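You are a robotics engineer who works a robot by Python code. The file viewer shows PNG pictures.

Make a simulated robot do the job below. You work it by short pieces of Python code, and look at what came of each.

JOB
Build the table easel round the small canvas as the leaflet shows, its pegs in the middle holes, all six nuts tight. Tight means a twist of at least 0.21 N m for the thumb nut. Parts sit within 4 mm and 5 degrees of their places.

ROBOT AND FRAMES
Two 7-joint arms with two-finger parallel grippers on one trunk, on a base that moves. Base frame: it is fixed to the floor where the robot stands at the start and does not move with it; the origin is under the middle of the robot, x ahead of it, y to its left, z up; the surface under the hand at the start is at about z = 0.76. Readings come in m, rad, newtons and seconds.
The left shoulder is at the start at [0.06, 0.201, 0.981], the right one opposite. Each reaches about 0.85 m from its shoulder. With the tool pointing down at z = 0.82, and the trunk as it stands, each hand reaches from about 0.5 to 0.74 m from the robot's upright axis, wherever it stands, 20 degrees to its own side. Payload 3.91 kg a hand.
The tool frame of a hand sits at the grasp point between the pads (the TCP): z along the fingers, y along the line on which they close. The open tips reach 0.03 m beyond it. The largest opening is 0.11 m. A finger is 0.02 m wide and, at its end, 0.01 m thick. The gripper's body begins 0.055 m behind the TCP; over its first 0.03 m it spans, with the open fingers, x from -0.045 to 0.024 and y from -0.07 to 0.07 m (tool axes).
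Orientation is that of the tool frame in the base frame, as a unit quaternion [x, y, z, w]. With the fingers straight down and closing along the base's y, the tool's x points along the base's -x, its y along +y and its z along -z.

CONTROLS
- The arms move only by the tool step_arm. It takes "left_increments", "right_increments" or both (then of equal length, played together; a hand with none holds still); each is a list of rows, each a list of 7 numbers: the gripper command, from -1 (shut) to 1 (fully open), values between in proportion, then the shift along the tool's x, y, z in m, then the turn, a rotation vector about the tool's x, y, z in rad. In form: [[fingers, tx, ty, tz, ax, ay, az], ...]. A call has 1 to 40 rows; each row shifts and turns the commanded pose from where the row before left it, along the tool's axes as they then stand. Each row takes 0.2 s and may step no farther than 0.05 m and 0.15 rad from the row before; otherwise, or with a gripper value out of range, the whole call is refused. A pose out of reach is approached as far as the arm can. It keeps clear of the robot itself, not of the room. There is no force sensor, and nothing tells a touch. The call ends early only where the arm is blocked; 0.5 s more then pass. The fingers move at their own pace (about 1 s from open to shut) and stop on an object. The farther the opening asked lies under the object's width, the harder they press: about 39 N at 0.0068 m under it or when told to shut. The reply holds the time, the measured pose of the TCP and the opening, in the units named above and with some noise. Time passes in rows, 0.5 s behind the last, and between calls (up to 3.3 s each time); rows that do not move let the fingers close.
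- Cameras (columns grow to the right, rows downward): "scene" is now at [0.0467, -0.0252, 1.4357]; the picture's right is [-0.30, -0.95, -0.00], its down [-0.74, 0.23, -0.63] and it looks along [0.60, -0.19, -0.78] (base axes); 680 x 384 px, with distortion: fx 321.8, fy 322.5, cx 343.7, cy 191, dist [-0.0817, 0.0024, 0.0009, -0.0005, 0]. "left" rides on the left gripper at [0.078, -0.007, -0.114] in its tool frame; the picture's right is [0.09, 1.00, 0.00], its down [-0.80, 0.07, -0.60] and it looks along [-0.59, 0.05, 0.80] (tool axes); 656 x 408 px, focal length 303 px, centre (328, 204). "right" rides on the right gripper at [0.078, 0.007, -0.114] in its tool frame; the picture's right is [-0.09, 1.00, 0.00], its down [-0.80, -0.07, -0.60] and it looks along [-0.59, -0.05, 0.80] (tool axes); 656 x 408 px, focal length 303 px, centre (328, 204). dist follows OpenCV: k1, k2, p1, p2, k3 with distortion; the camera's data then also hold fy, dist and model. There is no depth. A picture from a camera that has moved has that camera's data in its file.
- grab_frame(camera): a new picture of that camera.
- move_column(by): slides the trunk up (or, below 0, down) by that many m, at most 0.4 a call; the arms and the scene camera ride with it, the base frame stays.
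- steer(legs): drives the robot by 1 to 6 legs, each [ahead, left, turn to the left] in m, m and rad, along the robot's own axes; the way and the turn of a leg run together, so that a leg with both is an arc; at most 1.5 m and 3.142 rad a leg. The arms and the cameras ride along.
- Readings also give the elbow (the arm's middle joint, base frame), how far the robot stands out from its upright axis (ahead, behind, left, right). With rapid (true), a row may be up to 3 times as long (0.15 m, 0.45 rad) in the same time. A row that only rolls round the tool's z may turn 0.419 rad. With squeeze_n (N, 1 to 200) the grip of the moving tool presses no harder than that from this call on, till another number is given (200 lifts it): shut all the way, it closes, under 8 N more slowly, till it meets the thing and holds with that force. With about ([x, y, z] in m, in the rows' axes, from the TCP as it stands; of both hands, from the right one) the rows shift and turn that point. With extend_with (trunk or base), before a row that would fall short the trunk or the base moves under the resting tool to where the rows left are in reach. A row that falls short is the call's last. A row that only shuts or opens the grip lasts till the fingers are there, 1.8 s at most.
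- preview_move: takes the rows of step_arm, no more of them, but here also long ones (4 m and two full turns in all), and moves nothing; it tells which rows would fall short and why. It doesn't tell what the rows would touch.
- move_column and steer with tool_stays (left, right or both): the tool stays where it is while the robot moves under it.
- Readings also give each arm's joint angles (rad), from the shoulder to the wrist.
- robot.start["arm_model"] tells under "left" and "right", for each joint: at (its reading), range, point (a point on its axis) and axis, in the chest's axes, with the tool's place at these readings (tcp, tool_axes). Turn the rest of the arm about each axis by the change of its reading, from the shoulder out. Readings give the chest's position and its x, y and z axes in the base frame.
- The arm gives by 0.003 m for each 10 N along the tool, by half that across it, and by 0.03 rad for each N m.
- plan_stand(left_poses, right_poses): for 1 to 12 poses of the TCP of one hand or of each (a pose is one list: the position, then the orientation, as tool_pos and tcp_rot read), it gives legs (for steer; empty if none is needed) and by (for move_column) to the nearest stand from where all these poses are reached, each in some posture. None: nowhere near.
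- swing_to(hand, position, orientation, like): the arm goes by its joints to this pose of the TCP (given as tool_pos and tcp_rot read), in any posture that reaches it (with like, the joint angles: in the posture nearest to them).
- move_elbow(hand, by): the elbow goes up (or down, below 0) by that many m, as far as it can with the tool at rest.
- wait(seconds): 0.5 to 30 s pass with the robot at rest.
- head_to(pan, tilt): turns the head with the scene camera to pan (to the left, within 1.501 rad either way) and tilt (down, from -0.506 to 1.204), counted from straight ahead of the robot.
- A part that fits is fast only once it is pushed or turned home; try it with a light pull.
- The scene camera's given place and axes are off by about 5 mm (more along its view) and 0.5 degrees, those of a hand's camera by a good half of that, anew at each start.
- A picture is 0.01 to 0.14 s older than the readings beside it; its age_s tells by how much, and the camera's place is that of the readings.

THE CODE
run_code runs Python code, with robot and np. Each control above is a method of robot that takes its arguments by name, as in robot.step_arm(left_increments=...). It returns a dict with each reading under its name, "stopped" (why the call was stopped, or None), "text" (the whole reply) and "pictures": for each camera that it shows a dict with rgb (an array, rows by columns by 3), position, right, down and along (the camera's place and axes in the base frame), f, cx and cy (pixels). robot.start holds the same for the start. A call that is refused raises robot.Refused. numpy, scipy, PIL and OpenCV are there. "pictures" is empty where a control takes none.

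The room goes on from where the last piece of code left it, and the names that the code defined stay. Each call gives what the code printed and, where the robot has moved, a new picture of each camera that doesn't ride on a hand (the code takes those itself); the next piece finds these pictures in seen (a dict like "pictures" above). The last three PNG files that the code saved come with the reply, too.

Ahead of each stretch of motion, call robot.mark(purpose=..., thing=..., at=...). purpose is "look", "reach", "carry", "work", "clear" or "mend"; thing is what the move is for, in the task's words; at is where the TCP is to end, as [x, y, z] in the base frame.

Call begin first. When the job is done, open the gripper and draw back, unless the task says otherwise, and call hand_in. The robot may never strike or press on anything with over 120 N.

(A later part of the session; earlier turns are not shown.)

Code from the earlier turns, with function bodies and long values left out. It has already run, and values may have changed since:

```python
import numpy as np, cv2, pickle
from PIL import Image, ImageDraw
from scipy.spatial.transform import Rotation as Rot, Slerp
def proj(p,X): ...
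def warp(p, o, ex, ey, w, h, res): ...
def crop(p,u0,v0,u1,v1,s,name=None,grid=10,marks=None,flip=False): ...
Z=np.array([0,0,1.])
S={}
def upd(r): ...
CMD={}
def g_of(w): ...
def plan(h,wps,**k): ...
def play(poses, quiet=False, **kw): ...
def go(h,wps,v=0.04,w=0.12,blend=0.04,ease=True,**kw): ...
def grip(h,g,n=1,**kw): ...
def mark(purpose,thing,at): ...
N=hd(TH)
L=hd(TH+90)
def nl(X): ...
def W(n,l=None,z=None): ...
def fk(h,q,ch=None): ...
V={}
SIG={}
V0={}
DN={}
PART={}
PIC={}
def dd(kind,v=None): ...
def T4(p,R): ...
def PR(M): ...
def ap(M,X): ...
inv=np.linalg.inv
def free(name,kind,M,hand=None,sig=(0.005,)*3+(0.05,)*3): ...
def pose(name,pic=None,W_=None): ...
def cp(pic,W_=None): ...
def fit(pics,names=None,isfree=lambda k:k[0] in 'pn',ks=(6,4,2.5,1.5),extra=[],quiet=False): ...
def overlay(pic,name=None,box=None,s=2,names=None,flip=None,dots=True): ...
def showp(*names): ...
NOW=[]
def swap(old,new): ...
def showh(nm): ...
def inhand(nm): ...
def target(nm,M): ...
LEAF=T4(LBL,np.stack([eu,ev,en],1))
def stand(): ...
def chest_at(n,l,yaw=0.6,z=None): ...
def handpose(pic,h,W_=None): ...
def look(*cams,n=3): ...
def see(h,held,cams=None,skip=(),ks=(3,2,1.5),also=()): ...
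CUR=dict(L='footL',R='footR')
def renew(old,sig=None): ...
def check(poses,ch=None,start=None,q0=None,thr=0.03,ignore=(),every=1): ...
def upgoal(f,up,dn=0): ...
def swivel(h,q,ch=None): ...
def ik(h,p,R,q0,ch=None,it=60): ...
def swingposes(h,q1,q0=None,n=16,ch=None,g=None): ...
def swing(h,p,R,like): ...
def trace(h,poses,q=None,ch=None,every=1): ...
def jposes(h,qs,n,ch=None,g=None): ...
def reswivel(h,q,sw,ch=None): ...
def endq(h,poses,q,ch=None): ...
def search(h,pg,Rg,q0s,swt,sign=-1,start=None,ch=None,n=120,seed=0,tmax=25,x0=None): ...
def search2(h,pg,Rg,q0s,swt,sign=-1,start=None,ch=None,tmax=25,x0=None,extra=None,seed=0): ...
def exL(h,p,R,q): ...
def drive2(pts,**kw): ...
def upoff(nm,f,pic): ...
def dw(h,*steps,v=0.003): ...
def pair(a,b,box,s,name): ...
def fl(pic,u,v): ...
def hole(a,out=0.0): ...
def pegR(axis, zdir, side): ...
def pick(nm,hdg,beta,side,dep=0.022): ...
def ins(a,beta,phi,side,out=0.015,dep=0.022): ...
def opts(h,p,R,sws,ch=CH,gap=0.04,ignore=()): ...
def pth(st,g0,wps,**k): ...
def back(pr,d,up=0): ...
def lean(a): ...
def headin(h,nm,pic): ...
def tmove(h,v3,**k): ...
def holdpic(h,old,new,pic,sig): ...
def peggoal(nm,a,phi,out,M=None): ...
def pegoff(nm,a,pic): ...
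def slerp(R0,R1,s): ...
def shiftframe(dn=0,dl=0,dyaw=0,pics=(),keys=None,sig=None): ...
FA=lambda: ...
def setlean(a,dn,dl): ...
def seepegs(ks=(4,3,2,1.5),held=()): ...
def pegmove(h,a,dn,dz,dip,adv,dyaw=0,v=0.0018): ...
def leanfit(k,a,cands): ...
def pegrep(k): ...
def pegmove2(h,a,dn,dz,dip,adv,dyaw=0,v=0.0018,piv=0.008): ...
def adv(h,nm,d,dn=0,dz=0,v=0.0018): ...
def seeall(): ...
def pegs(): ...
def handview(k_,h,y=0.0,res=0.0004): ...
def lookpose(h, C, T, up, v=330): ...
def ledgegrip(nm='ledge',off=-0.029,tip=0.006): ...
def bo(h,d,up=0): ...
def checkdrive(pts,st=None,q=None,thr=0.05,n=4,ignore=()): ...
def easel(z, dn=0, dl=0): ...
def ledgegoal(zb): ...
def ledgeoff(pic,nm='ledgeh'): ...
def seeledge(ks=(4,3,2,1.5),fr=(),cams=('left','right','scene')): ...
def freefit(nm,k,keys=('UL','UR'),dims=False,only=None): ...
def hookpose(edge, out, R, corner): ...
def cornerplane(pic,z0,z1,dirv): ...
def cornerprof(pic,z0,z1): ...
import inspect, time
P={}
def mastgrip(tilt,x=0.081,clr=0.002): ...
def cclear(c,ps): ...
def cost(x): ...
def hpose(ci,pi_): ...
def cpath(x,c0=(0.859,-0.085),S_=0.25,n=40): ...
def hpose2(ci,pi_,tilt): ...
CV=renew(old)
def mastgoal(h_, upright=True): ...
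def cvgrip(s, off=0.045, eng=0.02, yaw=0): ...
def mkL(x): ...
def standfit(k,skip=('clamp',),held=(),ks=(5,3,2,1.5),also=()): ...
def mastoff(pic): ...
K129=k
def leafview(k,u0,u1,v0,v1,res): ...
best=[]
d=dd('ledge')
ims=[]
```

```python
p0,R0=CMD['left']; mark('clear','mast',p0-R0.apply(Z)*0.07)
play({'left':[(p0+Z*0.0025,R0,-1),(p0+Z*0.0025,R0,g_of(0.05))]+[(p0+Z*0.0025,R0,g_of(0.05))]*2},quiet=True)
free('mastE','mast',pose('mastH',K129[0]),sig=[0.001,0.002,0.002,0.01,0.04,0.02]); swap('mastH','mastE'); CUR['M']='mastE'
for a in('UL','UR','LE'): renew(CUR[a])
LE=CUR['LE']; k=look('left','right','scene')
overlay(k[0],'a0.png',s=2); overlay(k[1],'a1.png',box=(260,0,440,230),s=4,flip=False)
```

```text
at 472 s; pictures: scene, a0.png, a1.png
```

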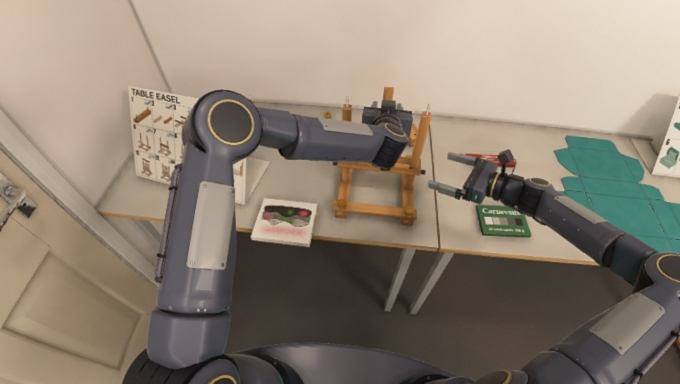

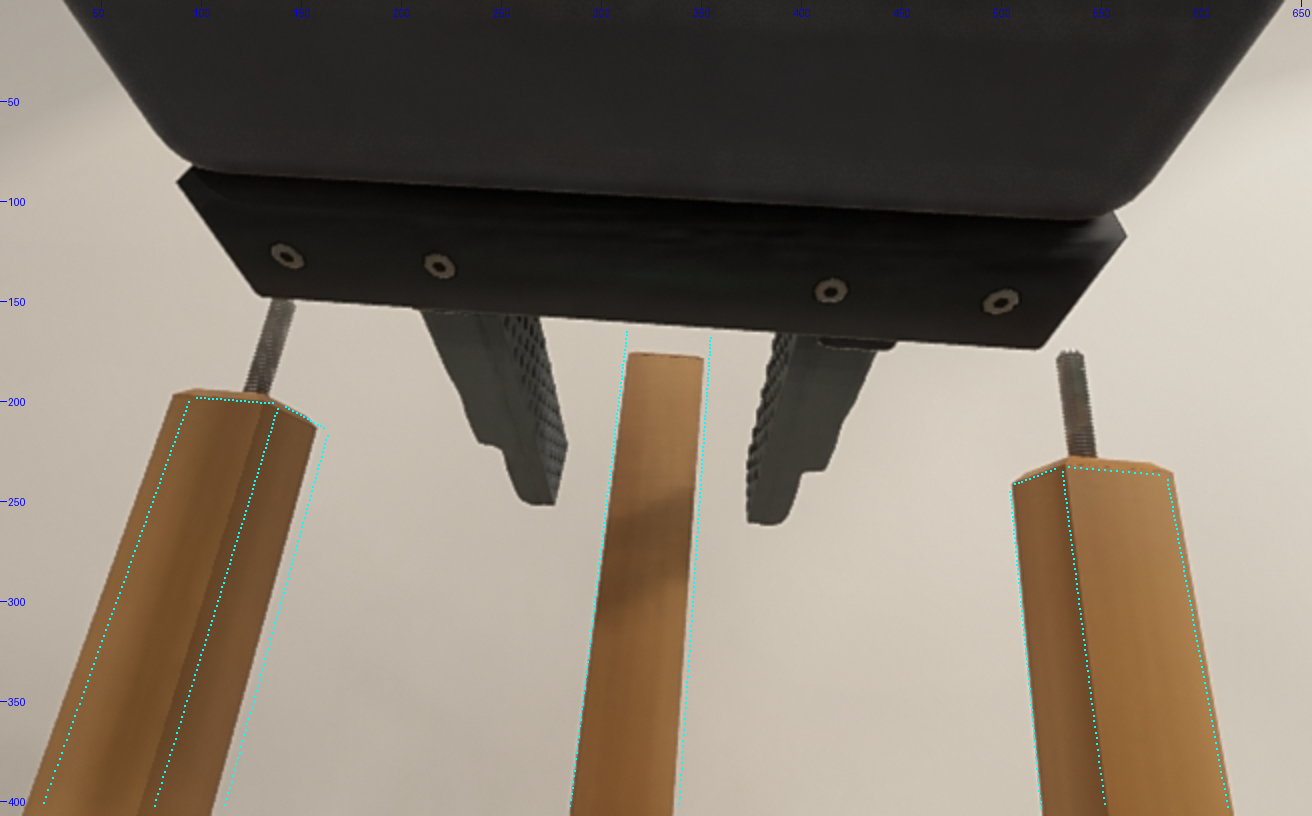

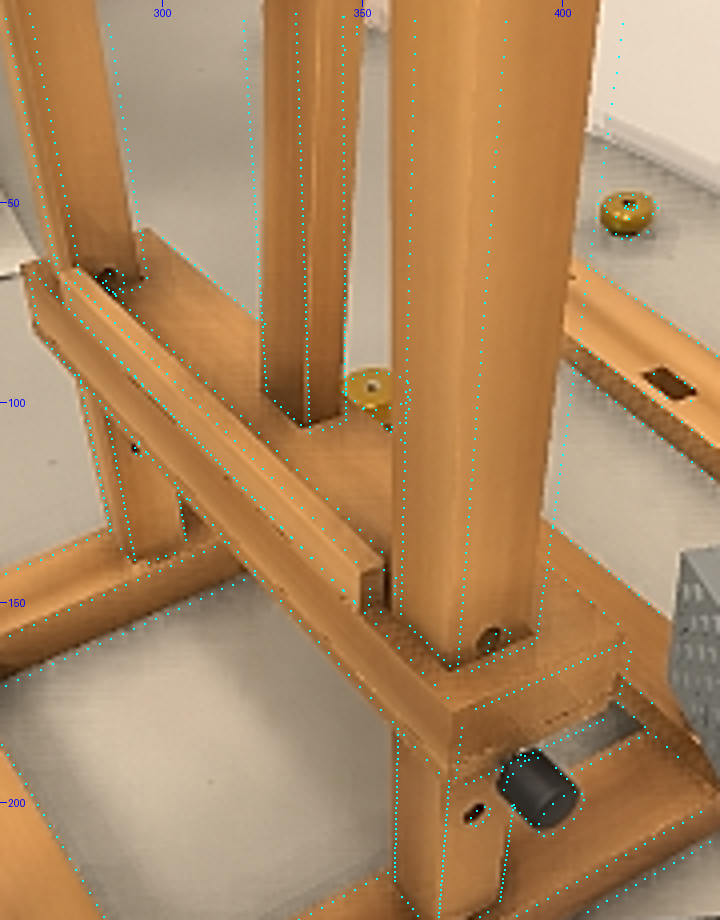

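```python
K130=k
def setmast(dn,dl=0,depth=0.015):
    M=pose(CUR['LE']); d=dd('ledge'); dm=dd('mast'); s=ap(M,[0,d['sy'],d['H']-0.008]); zz=Z+W(np.tan(np.radians(dn)),np.tan(np.radians(dl)),0); zz/=np.linalg.norm(zz); yl=-M[:3,0]; yl=yl-zz*(yl@zz); yl/=np.linalg.norm(yl)
    Rm=np.stack([zz,yl,np.cross(zz,yl)],1); PART[CUR['M']]['M']=T4(s+zz*(0.008-depth+dm['L']/2)-Rm[:,2]*dm['H']/2,Rm); V['p:'+CUR['M']][:]=0; SIG['p:'+CUR['M']]=np.array([0.001,0.002,0.002,0.01,0.02,0.02])
def mastlean():
    M=pose(CUR['M']); dm=dd('mast'); print('mast foot',nl(ap(M,[-dm['L']/2,0,dm['H']/2])),'top',nl(ap(M,[dm['L']/2,0,dm['H']/2])),'lean',np.degrees(nl(M[:3,0])[:2]).round(2))
for a in('UL','UR'): setlean(a,0,0)
PART[LE]['M']=pose('ledgeE'); V['p:'+LE][:]=0; setmast(5.5)
fr=['p:'+CUR[a] for a in('UL','UR','LE','M')]
fit(k,names=[x for x in NOW if x!='clamp'],isfree=lambda q:q[0]=='n' or q in fr,ks=(5,3,2,1.5)); lean('UL'); lean('UR'); showp(LE); mastlean()
overlay(k[0],'a0.png',s=1); overlay(k[1],'a1.png',box=(260,0,440,230),s=3,flip=False)
# path to the canvas
p0,R0=CMD['left']; pg,Rg=cvgrip(1); pre_=pg-Rg.apply(Z)*0.05
aL=plan('left',[(p0-R0.apply(Z)*0.05,),(W(0.42,-0.36,1.02),slerp(R0,Rg,0.35)),(pre_+W(0,0,0.06),slerp(R0,Rg,0.95)),(pre_,Rg)],v=0.04,blend=0.06)
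check({'left':aL},thr=0.07); q=trace('left',aL,None,None,2)
```

```text
left130 544 med|r| 0.09; right130 1119 med|r| 0.19; scene130 147 med|r| 0.20; 
UL foot [ 0.5831 -0.329   0.7802] top [ 0.5835 -0.3281  1.0717] lean deg [0.08 0.18] yaw -0.06
UR foot [ 0.5829 -0.5284  0.7796] top [ 0.5839 -0.5285  1.0711] lean deg [ 0.2  -0.01] yaw 0.18
ledgeE_90 [ 0.5885 -0.4288  0.86  ] ypr [-89.97   0.22  -2.24] sd [0.4 0.3 0.4 5.9 2.2 1.7]
mast foot [ 0.5989 -0.4283  0.8689] top [ 0.6259 -0.4278  1.109 ] lean [6.41 0.12]
rows 17 ik err 0.0226 {'left': ([-0.37, 2.03, -0.54, 1.85, 0.63, -1.98, -1.06], [0.22, -0.35, 1.03])}
   l.finger-mastE 21@0; l.finger-canvas_84 29@14; l.finger-upL_88 44@0; l.finger-upR_89 45@0; l.body-upL_88 67@0; l.body-upR_89 68@0
  0 [-0.16  1.11  0.52  1.41  0.74 -0.96 -1.21] 45 0.0000 [ 0.23 -0.19  1.29]
  2 [-0.16  1.01  0.5   1.67  0.7  -1.11 -1.16] 42 0.0000 [ 0.22 -0.18  1.31]
  4 [-0.18  1.    0.41  1.89  0.59 -1.27 -1.18] 38 0.0000 [ 0.22 -0.18  1.32]
  6 [-0.2   1.04  0.29  2.06  0.49 -1.46 -1.2 ] 34 0.0000 [ 0.22 -0.19  1.31]
  8 [-0.21  1.17  0.12  2.16  0.36 -1.66 -1.22] 29 0.0000 [ 0.24 -0.21  1.28]
  10 [-0.2   1.36 -0.06  2.19  0.27 -1.87 -1.25] 21 0.0000 [ 0.26 -0.23  1.22]
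  12 [-0.38  1.65 -0.37  2.15  0.44 -1.98 -1.03] -5 0.0026 [ 0.25 -0.32  1.15]
  14 [-0.5   2.   -0.55  2.02  0.7  -1.98 -0.88] -33 0.0002 [ 0.21 -0.38  1.05]
  16 [-0.37  2.03 -0.54  1.85  0.63 -1.98 -1.06] -27 0.0226 [ 0.22 -0.35  1.03]
at 472 s; pictures: a0.png, a1.png
```

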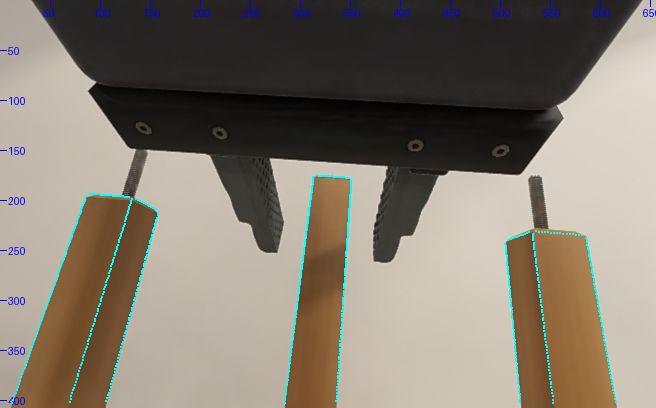

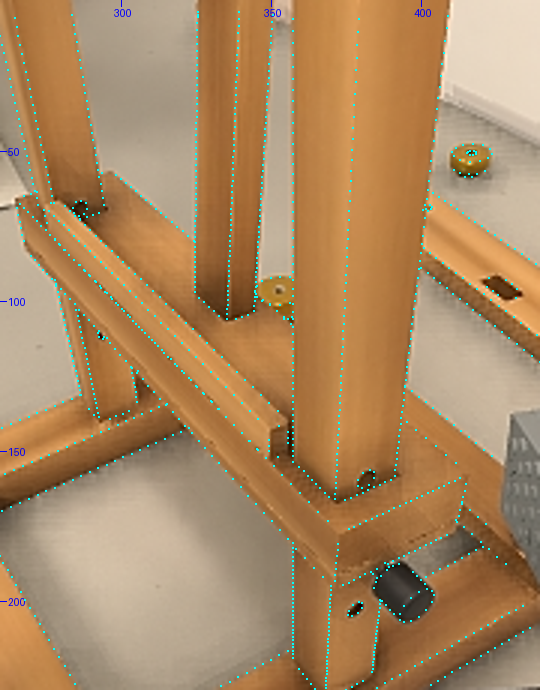

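```python
def mkC(x): return plan('left',[(p0-R0.apply(Z)*0.05,),(W(x[0],x[1],x[2]),Rot.from_euler('z',x[3],degrees=True)*Rot.from_rotvec(L*np.radians(x[4]))*slerp(R0,Rg,x[5])),(pre_,Rg)],v=0.04,blend=0.07)
for sw0 in(45,65,85):
    q0=reswivel('left',S['left_q'],sw0); rng=np.random.default_rng(1); res=[]; t0=time.time()
    while time.time()-t0<8:
        x=np.array([rng.uniform(0.28,0.45),rng.uniform(-0.32,-0.12),rng.uniform(0.85,1.05),rng.uniform(-35,10),rng.uniform(-10,35),rng.uniform(0.2,0.9)]); a=mkC(x)
        qq,em,mx=endq('left',a,q0); sw=swivel('left',qq); res.append((round(len(a)*0.05+mx+em*100+max(0,60-sw)*0.03,2),x.round(3).tolist(),len(a),round(sw),qq.round(2).tolist()))
    res.sort(); print(sw0,nl(fk('left',q0)[2][3]),*res[:3],sep='\n')
```

```text
45
[ 0.2382 -0.1891  1.2831]
(np.float64(1.62), [0.38, -0.152, 0.995, -18.575, 10.178, 0.457], 19, 45, [0.62, 1.79, -0.02, 1.85, -0.69, -1.98, -2.22])
(np.float64(1.63), [0.427, -0.194, 1.012, -19.619, 14.465, 0.337], 19, 45, [0.62, 1.79, -0.02, 1.85, -0.69, -1.98, -2.22])
(np.float64(1.65), [0.398, -0.284, 0.929, -34.738, 1.812, 0.495], 20, 45, [0.62, 1.79, -0.02, 1.85, -0.69, -1.98, -2.22])
65
[ 0.258  -0.1533  1.2247]
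(np.float64(1.25), [0.38, -0.152, 0.995, -18.575, 10.178, 0.457], 19, 57, [0.78, 1.8, 0.07, 1.85, -0.85, -1.86, -2.34])
(np.float64(1.25), [0.431, -0.139, 1.031, -30.606, 6.938, 0.519], 20, 72, [0.98, 1.82, 0.2, 1.85, -1.03, -1.68, -2.48])
(np.float64(1.28), [0.421, -0.143, 0.982, -23.95, 24.583, 0.348], 21, 65, [0.89, 1.81, 0.14, 1.85, -0.95, -1.77, -2.42])
85
[ 0.2679 -0.1376  1.1558]
(np.float64(1.1), [0.403, -0.223, 1.007, -18.815, 14.406, 0.458], 18, 67, [0.91, 1.81, 0.15, 1.85, -0.97, -1.75, -2.43])
(np.float64(1.11), [0.42, -0.253, 0.988, -25.174, 5.811, 0.469], 19, 67, [0.92, 1.81, 0.16, 1.85, -0.97, -1.74, -2.44])
(np.float64(1.11), [0.421, -0.307, 1.015, -27.597, 6.882, 0.422], 19, 61, [0.83, 1.8, 0.11, 1.85, -0.9, -1.82, -2.38])
at 472 s; pictures: none, as the robot has not moved
```

```python
XCV=np.array([0.403,-0.223,1.007,-18.815,14.406,0.458]); aL=mkC(XCV)
check({'left':aL},thr=0.07,q0={'left':reswivel('left',S['left_q'],85)})
mark('reach','canvas',pg)
r=upd(robot.move_elbow(hand='left',by=-0.125)); sw=swivel('left',S['left_q']); print(r['stopped'],sw)
qq,em,mx=endq('left',aL,S['left_q']); print(qq.round(2),em,mx)
if em<0.001 and swivel('left',qq)>55:
    play({'left':aL}); print(swivel('left',S['left_q']),nl(S['r']['left_elbow']),S['r']['chest position'])
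    CV=renew(CV); k=see('left',None,cams=('left','scene','right'),skip=('clamp',),also=[CV],ks=(5,3,2,1.5)); showp(CV); overlay(k[0],'a0.png')
```

```text
rows 18 ik err 0.0002 {'left': ([0.91, 1.81, 0.15, 1.85, -0.97, -1.75, -2.43], [0.13, 0.02, 0.97])}
   l.finger-canvas_84 14@15; l.finger-mastE 20@0; l.finger-upL_88 36@3; l.finger-upR_89 45@0; l.body-upL_88 65@0; l.body-upR_89 67@0
None 85.0206957385523
[ 0.91  1.81  0.15  1.85 -0.97 -1.75 -2.43] 0.00018559727343040025 0.18237741958716258
left pos [ 0.1862 -0.3037  0.7663] err mm [ 0.  -1.3 -0.8] rot err deg [-0.16  0.09  0.05] gap 0.05 q [ 0.91  1.82  0.16  1.85 -0.97 -1.75 -2.44] t 478.7
67.65973839765644 [0.134  0.0227 0.9641] [-0.2577, -0.3288, 1.1302]
left131 415 med|r| 0.30; scene131 307 med|r| 0.16; right131 1122 med|r| 0.18; 
left131 | -cam [-2.73 -1.77 -1.98] [-0.02  0.01  0.08] | -read [-3.01 -1.15 -1.49] [-0.01 -0.03  0.02] | -cmd [-2.5  -2.31 -2.31] [-0.19 -0.01  0.07] sd [0.33 0.14 0.44]
canvas_91 [ 0.4146 -0.1696  0.7581] ypr [89.94  0.    0.  ] sd [0.2 0.3 3.2]
at 479 s; pictures: scene, a0.png
```

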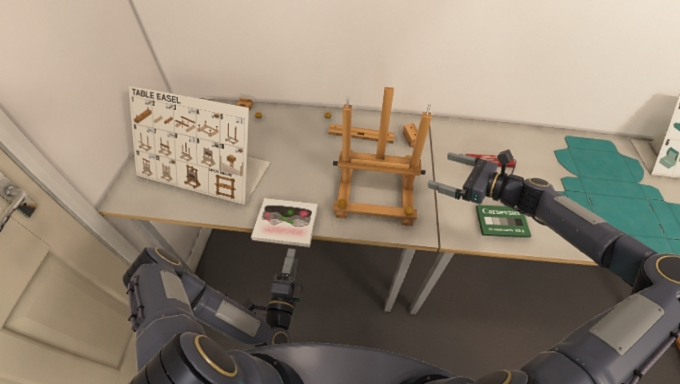

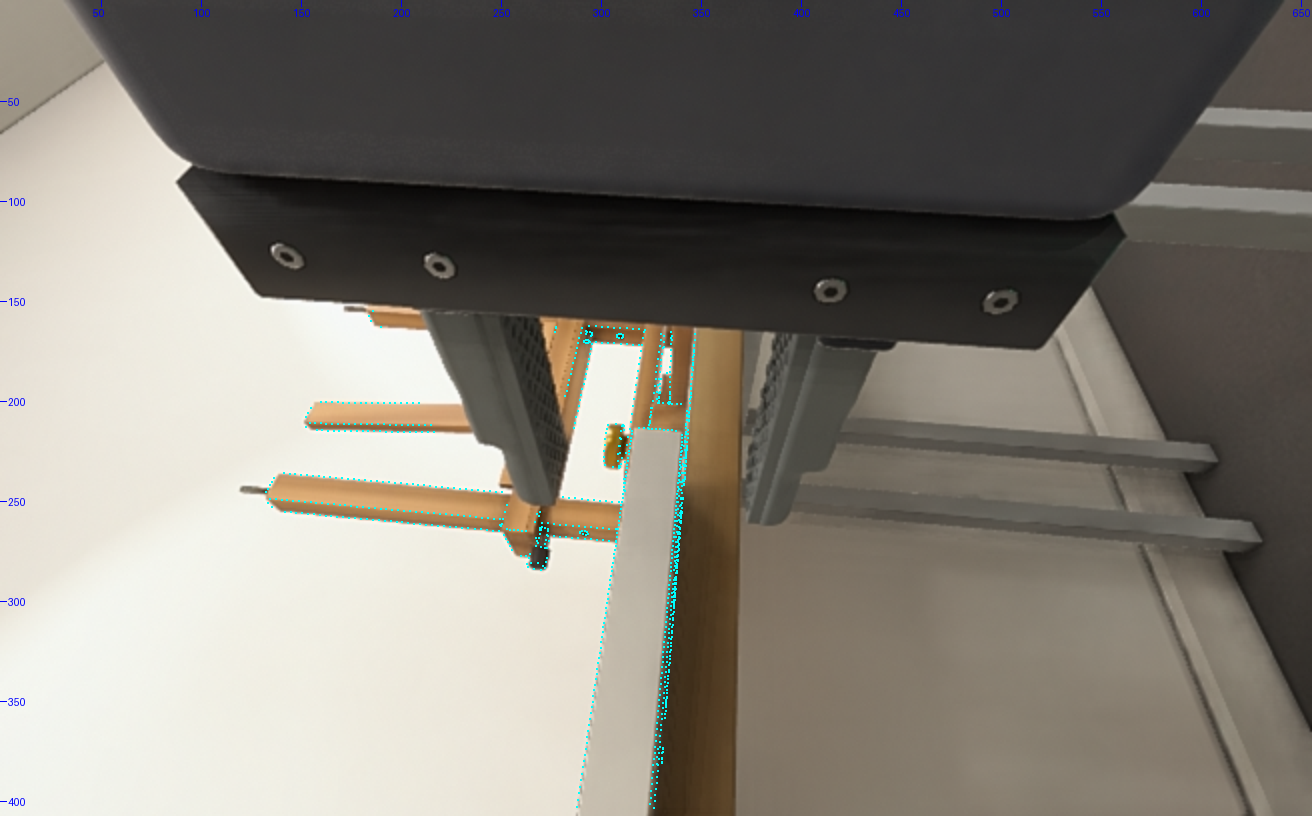

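```python
def tocmd(h,pic,p,R=None):
    pt,Rt=PR(handpose(pic,h)); pc,Rc=PIC[pic]['cmd'][h]; return (p-(pt-pc),Rc if R is None else R*Rt.inv()*Rc)
pg,Rg=cvgrip(1); pc,Rc=tocmd('left',k[0],pg,Rg)
go('left',[(pc-Rg.apply(Z)*0.03,Rc),(pc,)],v=0.015,blend=0.015)
k=see('left',None,cams=('left',),skip=('clamp',),ks=(4,2.5,1.5)); print(nl(handpose(k[0],'left')[:3,3]-pg)*1000); overlay(k[0],'a0.png',s=1)
```

```text
left pos [ 0.2371 -0.3217  0.7691] err mm [ 0.9 -0.5 -0.3] rot err deg [-0.47  0.06  0.13] gap 0.05 q [ 0.85  1.77  0.25  1.77 -0.88 -1.64 -2.38] t 480.2
left132 479 med|r| 0.28; 
left132 | -cam [-2.13 -2.72 -3.06] [0.09 0.05 0.07] | -read [-2.8  -1.01 -1.36] [0.01 0.06 0.03] | -cmd [-1.81 -1.2  -1.68] [-0.45 -0.06  0.16] sd [0.33 0.08 0.39]
[0.6979 1.116  0.6277]
at 480 s; pictures: scene, a0.png
```

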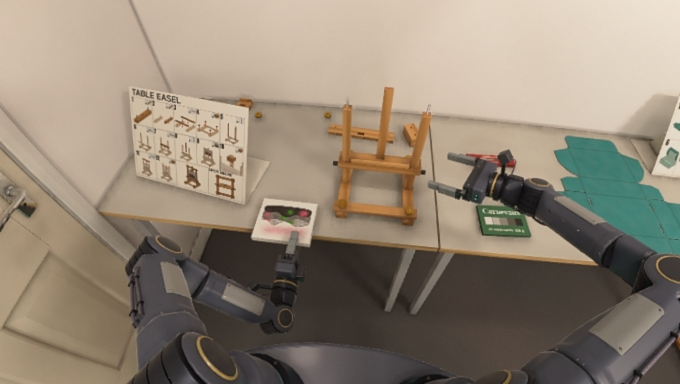

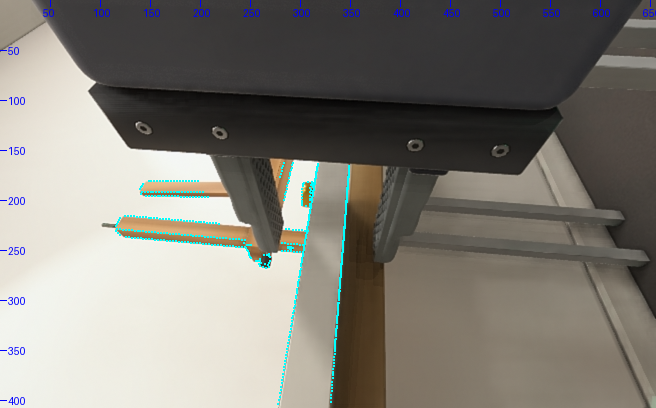

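```python
grip('left',-1,squeeze_n=25)
CV=renew(CV); k=see('left',None,cams=('left','scene','right'),skip=('clamp',),also=[CV],ks=(3,2,1.5)); showp(CV)
holdpic('left',CV,'canvasH',k[0],[0.001,0.001,0.001,0.01,0.01,0.01]); showh('canvasH'); overlay(k[0],'a0.png',s=1)
# canvas frame: x = to the left as it lies, y = toward the sky edge, z = face
def cvgoal(dz,dn=0.0,lean_=0.0,dl=0.0):
    M=pose(CUR['LE']); d=dd('ledge'); dc=dd('canvas'); yb=(-d['W']/2+d['lw']+d['sy']-0.006)/2
    b=ap(M,[0,yb,d['H']])+W(dn,dl,dz); up=Z+N*np.tan(np.radians(lean_)); up/=np.linalg.norm(up); x=M[:3,0]-up*(M[:3,0]@up); x/=np.linalg.norm(x); z=np.cross(x,up)
    return T4(b+up*dc['W']/2-z*dc['H']/2,np.stack([x,up,z],1))
print(nl(pose(CV)[:3,:3].T)); print(nl(cvgoal(0)[:3,:3].T),nl(cvgoal(0)[:3,3]))
pg,Rg=target('canvasH',cvgoal(0.02,-0.03)); print(nl(pg),nl(Rg.as_matrix().T))
```

```text
left pos [ 0.2361 -0.3202  0.769 ] err mm [-0.1  1.  -0.4] rot err deg [-0.18  0.35  0.02] gap 0.0149 q [ 0.86  1.78  0.26  1.77 -0.88 -1.62 -2.4 ] t 482.6
left133 324 med|r| 0.26; scene133 305 med|r| 0.23; right133 1114 med|r| 0.20; 
left133 | -cam [-2.4  -2.47 -0.91] [0.09 0.12 0.07] | -read [-1.24 -2.13 -0.12] [0.1  0.14 0.07] | -cmd [-1.73 -1.29 -0.54] [-0.2   0.4   0.09] sd [0.38 0.12 0.54]
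canvas_92 [ 0.4137 -0.1712  0.7581] ypr [89.91  0.    0.  ] sd [0.3 0.4 3.5]
canvasH in hand [ 42.37 -10.19  77.97] axes [[1.0, 0.0002, 0.0009], [0.0009, -0.0071, -1.0], [-0.0002, 1.0, -0.0071]] moved [0. 0. 0. 0. 0. 0.] sd [0.]
[[ 0.0015  1.      0.    ]
 [-1.      0.0015  0.    ]
 [ 0.      0.      1.    ]]
[[ 0.0005 -1.      0.    ]
 [ 0.      0.      1.    ]
 [-1.     -0.0005  0.    ]] [ 0.5926 -0.4289  0.9537]
[ 0.5519 -0.3865  1.0515] [[ 0.0007 -1.      0.0009]
 [-1.     -0.0007 -0.0071]
 [ 0.0071 -0.0008 -1.    ]]
at 483 s; pictures: scene, a0.png
```

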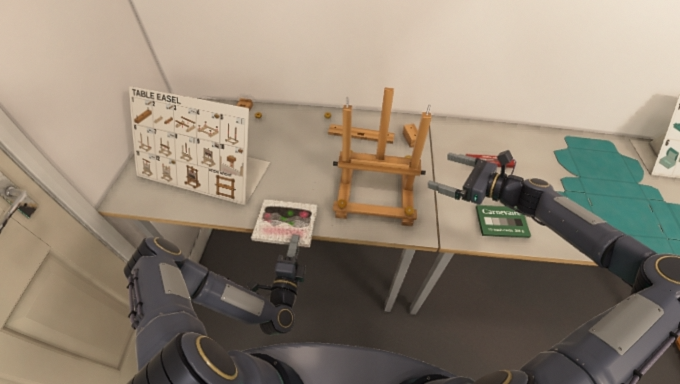

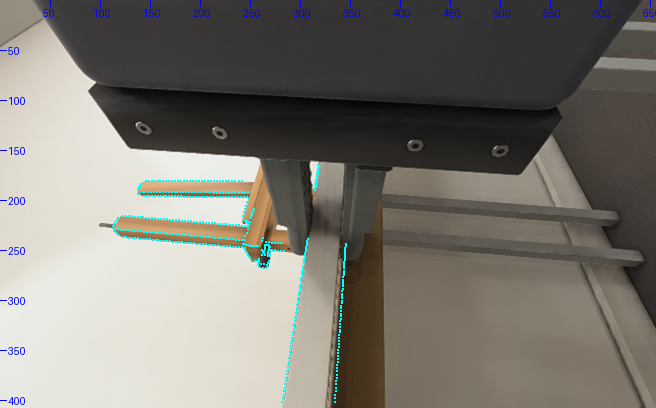

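```python
K133=k
pair('left132','left133',(240,140,420,408),4,'a0.png'); pair('scene131','scene133',(235,185,335,275),7,'a1.png')
Image.fromarray(np.hstack([np.array(crop(P[x],100,60,240,200,5)) for x in('right131','right133')])).save('a2.png')
```

```text
at 483 s; pictures: a0.png, a1.png, a2.png
```

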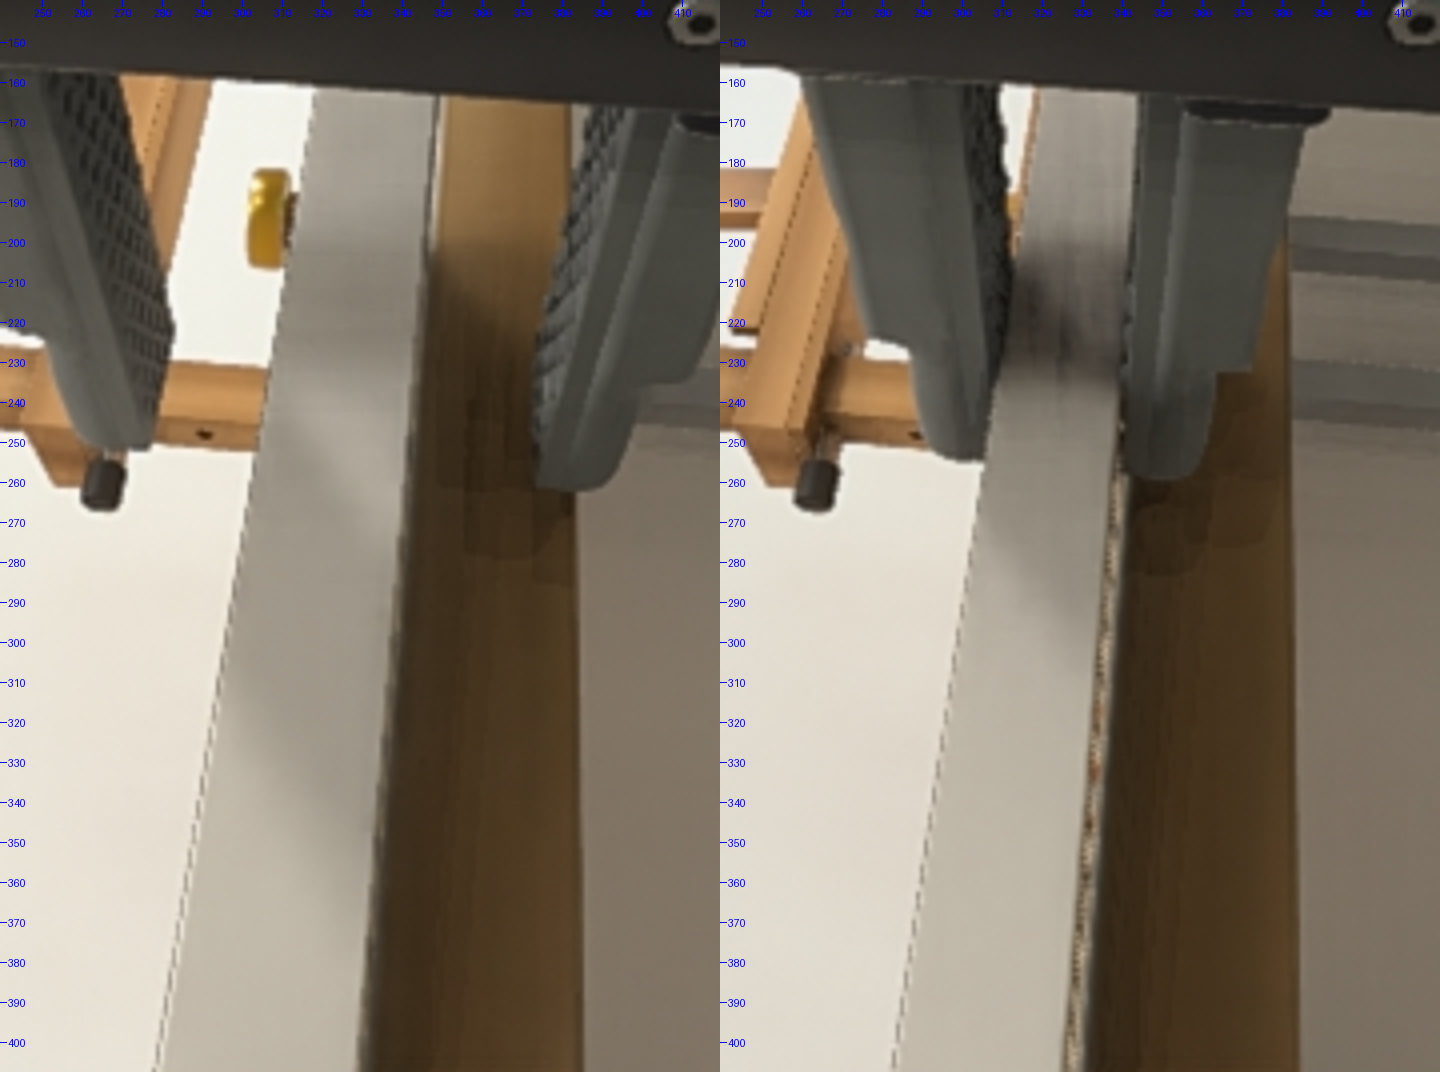

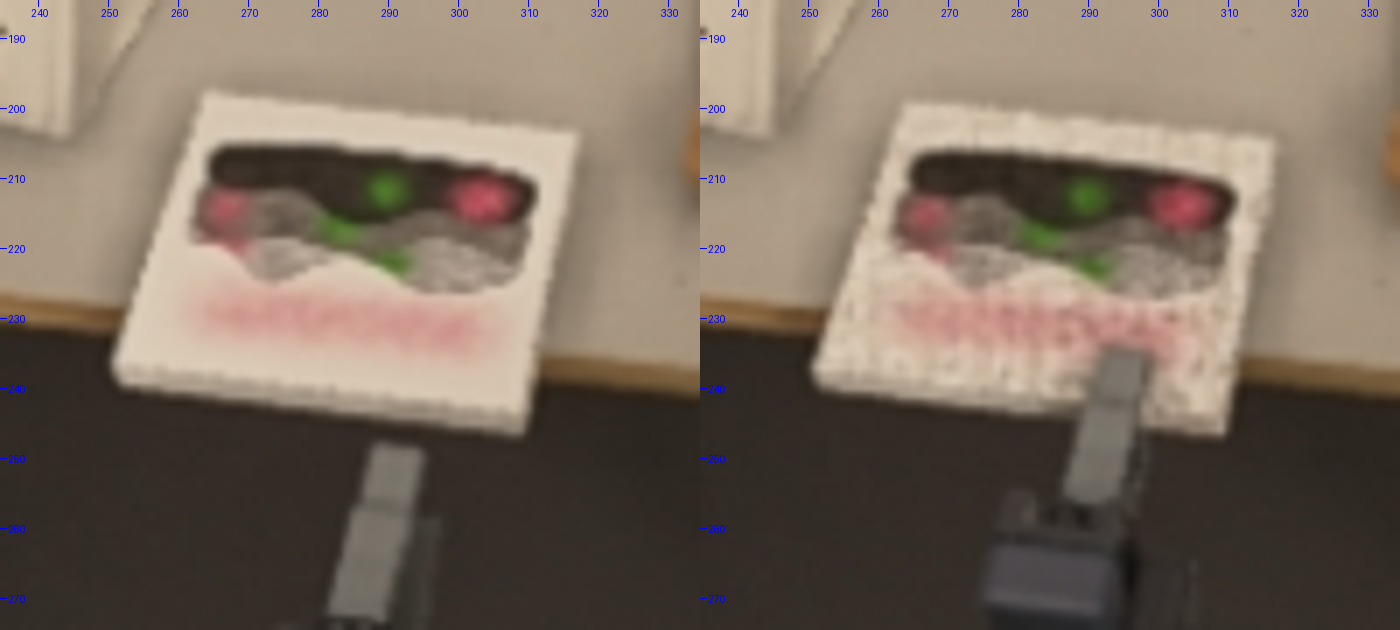

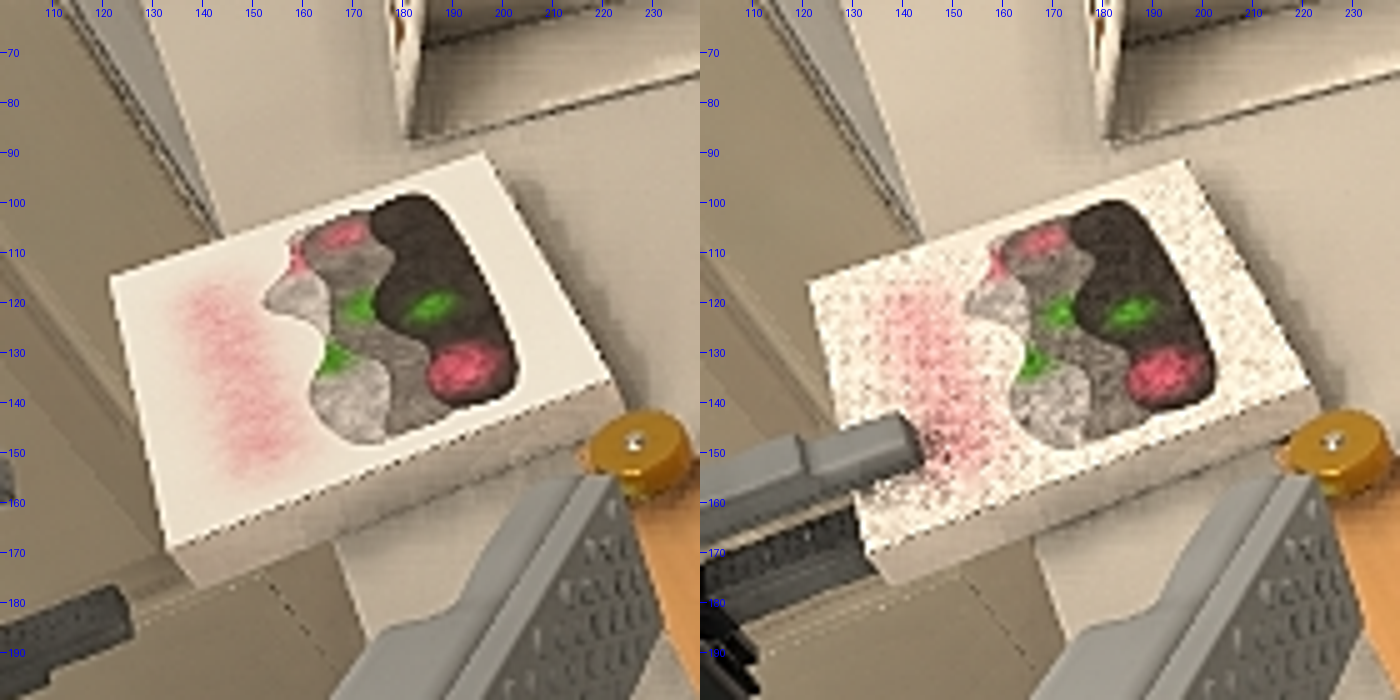

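```python
V['d:canvas'][DN['canvas'].index('H')]=0.016; V0['d:canvas']=V['d:canvas'].copy()
M=inhand('canvasH'); free('canvasH','canvas',T4([M[0,3],-0.008,M[2,3]],np.array([[1,0,0],[0,0,-1],[0,1,0]]).T),hand='left',sig=[0.001,0.0003,0.001,0.01,0.01,0.01]); showh('canvasH')
ST2=(-0.02,-0.42); sh=W(ST2[0]-stand()[0][0],ST2[1]-stand()[0][1],0)
pg,Rg=target('canvasH',cvgoal(0.022,-0.045)); pe=pg-sh; print(nl(pe))
p0,R0=CMD['left']
def mkV(x,sg):
    # lift, then pitch down by pit and roll by rol about the tool's axis
    wps=[(p0+W(-0.01,0,0.04),)]; p1=p0+W(-0.01,0,0.04); pm=W(x[0],x[1],x[2])
    for s in np.linspace(0,1,9)[1:]:
        p=(1-s)**2*p1+2*s*(1-s)*pm+s*s*pe; pit=s**x[3]; rol=s**x[4]; yw=x[5]*np.sin(np.pi*s)
        Rs=Rot.from_euler('z',yw,degrees=True)*Rot.from_rotvec(L*np.pi/2*pit)*R0*Rot.from_rotvec(Z*sg*np.pi*rol)
        wps.append((p,Rs))
    cor=Rg*wps[-1][1].inv(); wps=[wps[0]]+[(p,Rot.from_rotvec(cor.as_rotvec()*(i+1)/8)*R) for i,(p,R) in enumerate(wps[1:])]
    return plan('left',wps,v=0.03,w=0.14,blend=0.04)
for sg in(1,-1):
    rng=np.random.default_rng(1); res=[]; t0=time.time()
    while time.time()-t0<14:
        x=np.array([rng.uniform(0.30,0.42),rng.uniform(-0.36,-0.15),rng.uniform(0.95,1.1),rng.uniform(0.7,2.0),rng.uniform(0.8,2.0),rng.uniform(-30,30)]); a=mkV(x,sg)
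        qq,em,mx=endq('left',a,S['left_q']); sw=swivel('left',qq); res.append((round(len(a)*0.05+mx*2+em*100+abs(50-sw)*0.01,2),x.round(3).tolist(),len(a),round(sw),qq.round(2).tolist(),round(mx,2)))
    res.sort(); print(sg,len(res),*res[:3],sep='\n')
```

```text
canvasH in hand [42.37 -8.   77.97] axes [[1.0, 0.0, 0.0], [0.0, 0.0, -1.0], [0.0, 1.0, 0.0]] moved [0. 0. 0. 0. 0. 0.] sd [0.]
[ 0.4384 -0.3669  1.0537]
1
47
(np.float64(26.54), [0.399, -0.174, 1.049, 1.019, 1.722, -17.3], 28, 99, [0.15, 1.39, 1.48, 1.15, -1.57, 1.86, -2.97], np.float64(0.44))
(np.float64(26.54), [0.411, -0.229, 0.968, 0.847, 1.359, -24.475], 27, 99, [0.15, 1.39, 1.48, 1.15, -1.57, 1.86, -2.97], np.float64(0.46))
(np.float64(26.55), [0.414, -0.193, 1.051, 1.799, 1.927, -28.643], 28, 99, [0.15, 1.39, 1.48, 1.15, -1.57, 1.86, -2.97], np.float64(0.44))
-1
92
(np.float64(1.97), [0.35, -0.216, 0.999, 1.489, 1.674, -22.161], 31, 49, [-0.08, 1.0, 0.63, 1.15, 2.3, -1.4, -0.8], np.float64(0.2))
(np.float64(1.99), [0.357, -0.192, 1.046, 1.431, 1.844, -18.159], 31, 50, [-0.08, 1.0, 0.64, 1.15, 2.29, -1.4, -0.79], np.float64(0.21))
(np.float64(2.0), [0.361, -0.195, 0.994, 1.699, 1.431, -21.057], 31, 55, [-0.03, 1.04, 0.75, 1.15, 2.2, -1.45, -0.76], np.float64(0.19))
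at 483 s; pictures: none, as the robot has not moved
```

```python
for x in([0.35,-0.216,0.999,1.489,1.674,-22.161],[0.33,-0.2,1.0,1.35,1.6,-20]):
    aL=mkV(np.array(x),-1); q=check({'left':aL},thr=0.07); print(endq('left',aL,S['left_q'])[1:])
trace('left',aL,None,None,3)
ch=chest_at(*ST2); print(ik('right',*CMD['right'],S['right_q'],ch))
s2={'left':(aL[-1][0]+sh,aL[-1][1]),'right':CMD['right']}
bL=pth(s2['left'],-1,[target('canvasH',cvgoal(0.02,0.0)),target('canvasH',cvgoal(0.0,0.0))],v=0.01,blend=0.005)
check({'left':bL},ch=ch,start=s2,q0={'left':q['left'],'right':S['right_q']},thr=0.04);
```

```text
rows 31 ik err 0.0001 {'left': ([-0.08, 1.0, 0.63, 1.15, 2.3, -1.4, -0.8], [0.22, -0.15, 1.31])}
   canvasH-table 14@0; canvasH-slatN_74 47@1; canvasH-footL_71 51@2; canvasH-other arm 54@30; canvasH-leaflet 56@0; canvasH-upL_88 61@16; canvasH-ledgeE_90 62@17
(np.float64(0.00012640548763718452), np.float64(0.19907611934192582))
rows 31 ik err 0.0001 {'left': ([-0.06, 1.02, 0.69, 1.15, 2.25, -1.42, -0.78], [0.22, -0.15, 1.3])}
   canvasH-table 14@0; canvasH-slatN_74 47@1; canvasH-footL_71 54@2; canvasH-other arm 54@30; canvasH-leaflet 56@0
(np.float64(0.0001223948958321336), np.float64(0.20022198424179805))
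  0 [ 0.86  1.76  0.26  1.81 -0.88 -1.63 -2.42] 66 0.0001 [0.15 0.02 0.99]
  3 [ 0.87  1.45  0.34  2.14 -0.78 -1.44 -2.32] 58 0.0000 [0.15 0.06 1.08]
  6 [ 0.87  1.16  0.54  2.3  -0.45 -1.08 -2.05] 56 0.0000 [0.13 0.07 1.18]
  9 [ 0.8   0.95  0.73  2.32  0.03 -0.82 -1.84] 55 0.0000 [0.12 0.06 1.25]
  12 [ 0.65  0.8   0.8   2.25  0.58 -0.67 -1.71] 51 0.0000 [0.13 0.02 1.3 ]
  15 [ 0.46  0.71  0.77  2.12  1.15 -0.61 -1.7 ] 47 0.0000 [ 0.13 -0.01  1.34]
  18 [ 0.35  0.73  0.8   1.95  1.6  -0.75 -1.68] 48 0.0000 [ 0.14 -0.03  1.34]
  21 [ 0.24  0.79  0.8   1.77  1.84 -0.95 -1.48] 50 0.0000 [ 0.17 -0.06  1.34]
  24 [ 0.14  0.86  0.78  1.56  2.02 -1.12 -1.25] 52 0.0000 [ 0.19 -0.08  1.33]
  27 [ 0.02  0.95  0.73  1.34  2.15 -1.3  -0.98] 52 0.0000 [ 0.21 -0.12  1.32]
  30 [-0.06  1.02  0.69  1.15  2.25 -1.42 -0.78] 52 0.0001 [ 0.22 -0.15  1.3 ]
(array([1.164 , 1.178 , 0.9765, 1.7664, 0.2924, 0.5191, 1.0764]), np.float64(5.69114283890437e-06))
rows 8 ik err 0.0001 {'left': ([-0.08, 1.15, 0.66, 0.92, 2.22, -1.46, -0.89], [0.34, -0.19, 1.27])}
   canvasH-ledgeE_90 3@7; canvasH-mastE 4@7; canvasH-upR_89 4@7; l.body-mastE 4@5; canvasH-upL_88 5@7; l.body-upL_88 10@7; l.finger-mastE 17@6; l.wrist-mastE 21@7; canvasH-pegR_78 24@7; canvasH-pegL_77 24@7; l.finger-upL_88 35@7; l.wrist-upL_88 36@7; l.cam-mastE 36@7
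at 483 s; pictures: none, as the robot has not moved
```

```python
mark('carry','canvas',target('canvasH',cvgoal(0))[0])
r=play({'left':aL})
k=look('left','right','scene'); overlay(k[0],'a0.png',s=1); overlay(k[1],'a1.png',s=1,flip=False); overlay(k[2],'a2.png',box=(230,20,480,260),s=4)
```

```text
left pos [ 0.272  -0.5015  1.0556] err mm [-1.4  0.5  1.9] rot err deg [-0.32  0.06 -0.13] gap 0.0149 q [-0.05  1.    0.69  1.17  2.26 -1.41 -0.78] t 489.9
at 490 s; pictures: scene, a0.png, a1.png, a2.png
```

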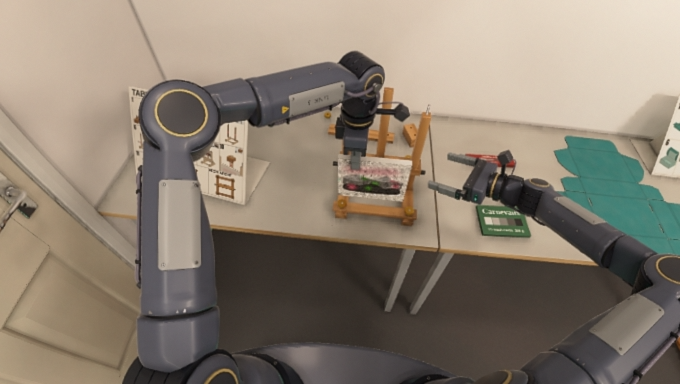

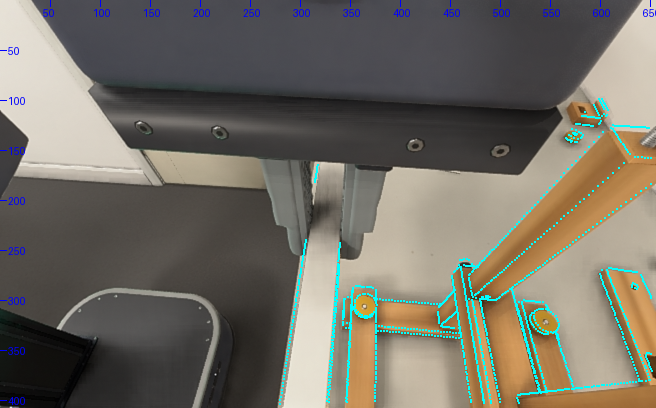

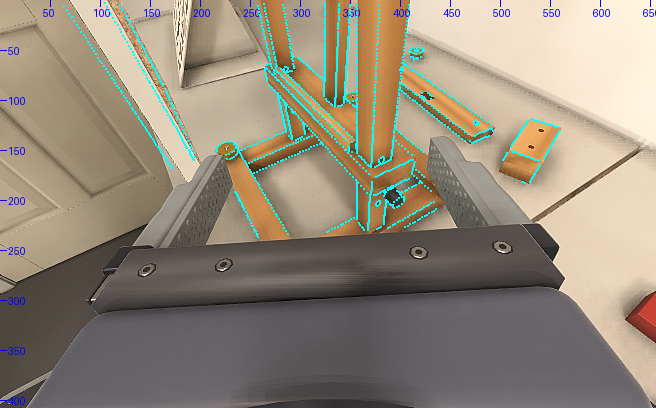

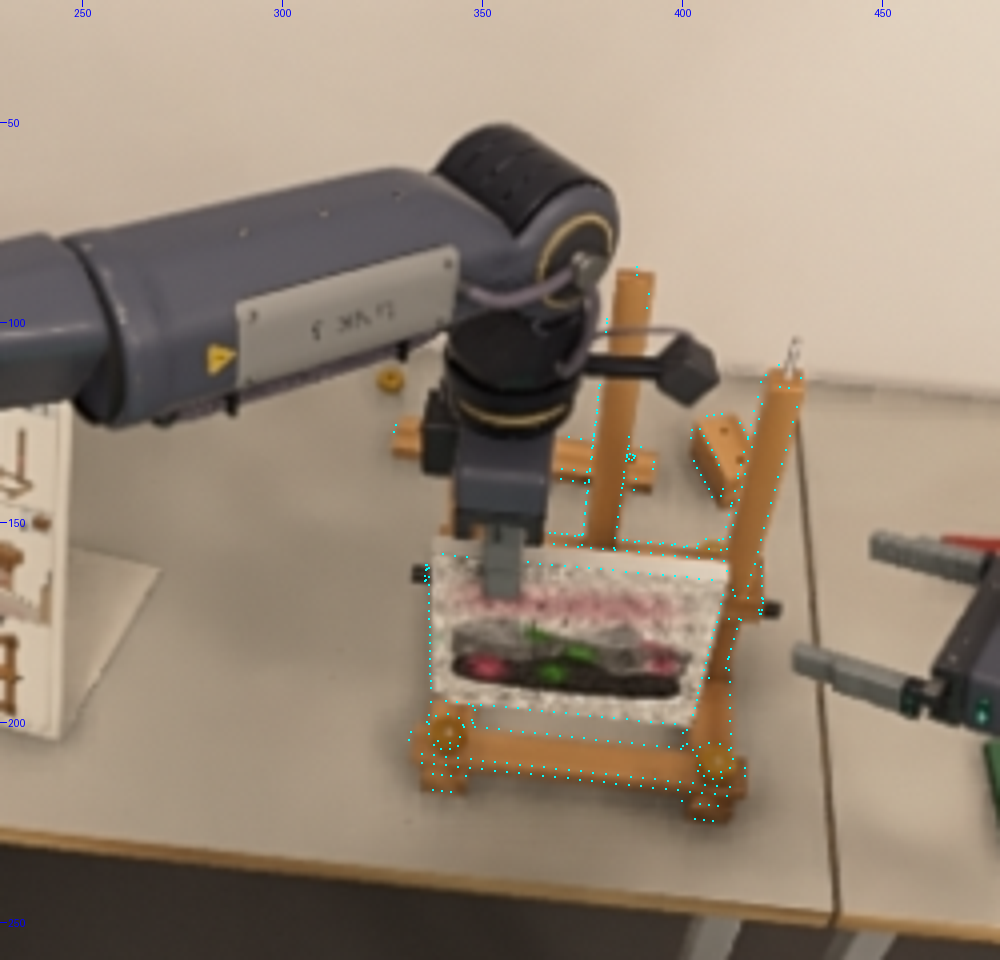

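```python
K134=k
drive2([ST2],tool_stays='right')
SIG['p:canvasH']=np.array([0.001,0.001,0.0003,0.025,0.01,0.01])
k=look('left','right','scene'); K135=k; standfit(k,skip=('clamp',))
fit(K134+k,names=[x for x in NOW if x!='clamp'],isfree=lambda q:q[0]=='n' or q in('p:canvasH',),ks=(8,5,3,2,1.5)); showh('canvasH')
overlay(k[0],'a0.png',s=2); overlay(k[1],'a1.png',box=(150,0,450,240),s=4,flip=False); overlay(k[2],'a2.png',box=(280,40,480,280),s=4)
```

```text
stand [-0.0227 -0.4207] 0.9392606037347235 z 1.1322 L [ 0.5351 -0.3864  1.0552] R [ 0.4965 -0.6062  0.9658] t 492.6
left135 729 med|r| 0.23; right135 837 med|r| 0.18; scene135 183 med|r| 0.22; 
left135 778 med|r| 0.27; right135 968 med|r| 0.21; scene135 254 med|r| 0.25; 
stand corr [ 0.1 -0.3 -0.7  0.1 -0.7 -0.3]
left134 911 med|r| 0.25; right134 1135 med|r| 0.19; scene134 230 med|r| 0.19; left135 766 med|r| 0.24; right135 966 med|r| 0.20; scene135 259 med|r| 0.19; 
canvasH in hand [44.09 -8.78 79.64] axes [[1.0, 0.0018, 0.0016], [0.0016, 0.0008, -1.0], [-0.0018, 1.0, 0.0008]] moved [ 1.72 -1.66 -0.78  0.76 -1.77 -1.58] sd [0.23 0.32 0.08 1.29 1.03 3.89]
at 493 s; pictures: scene, a0.png, a1.png, a2.png
```

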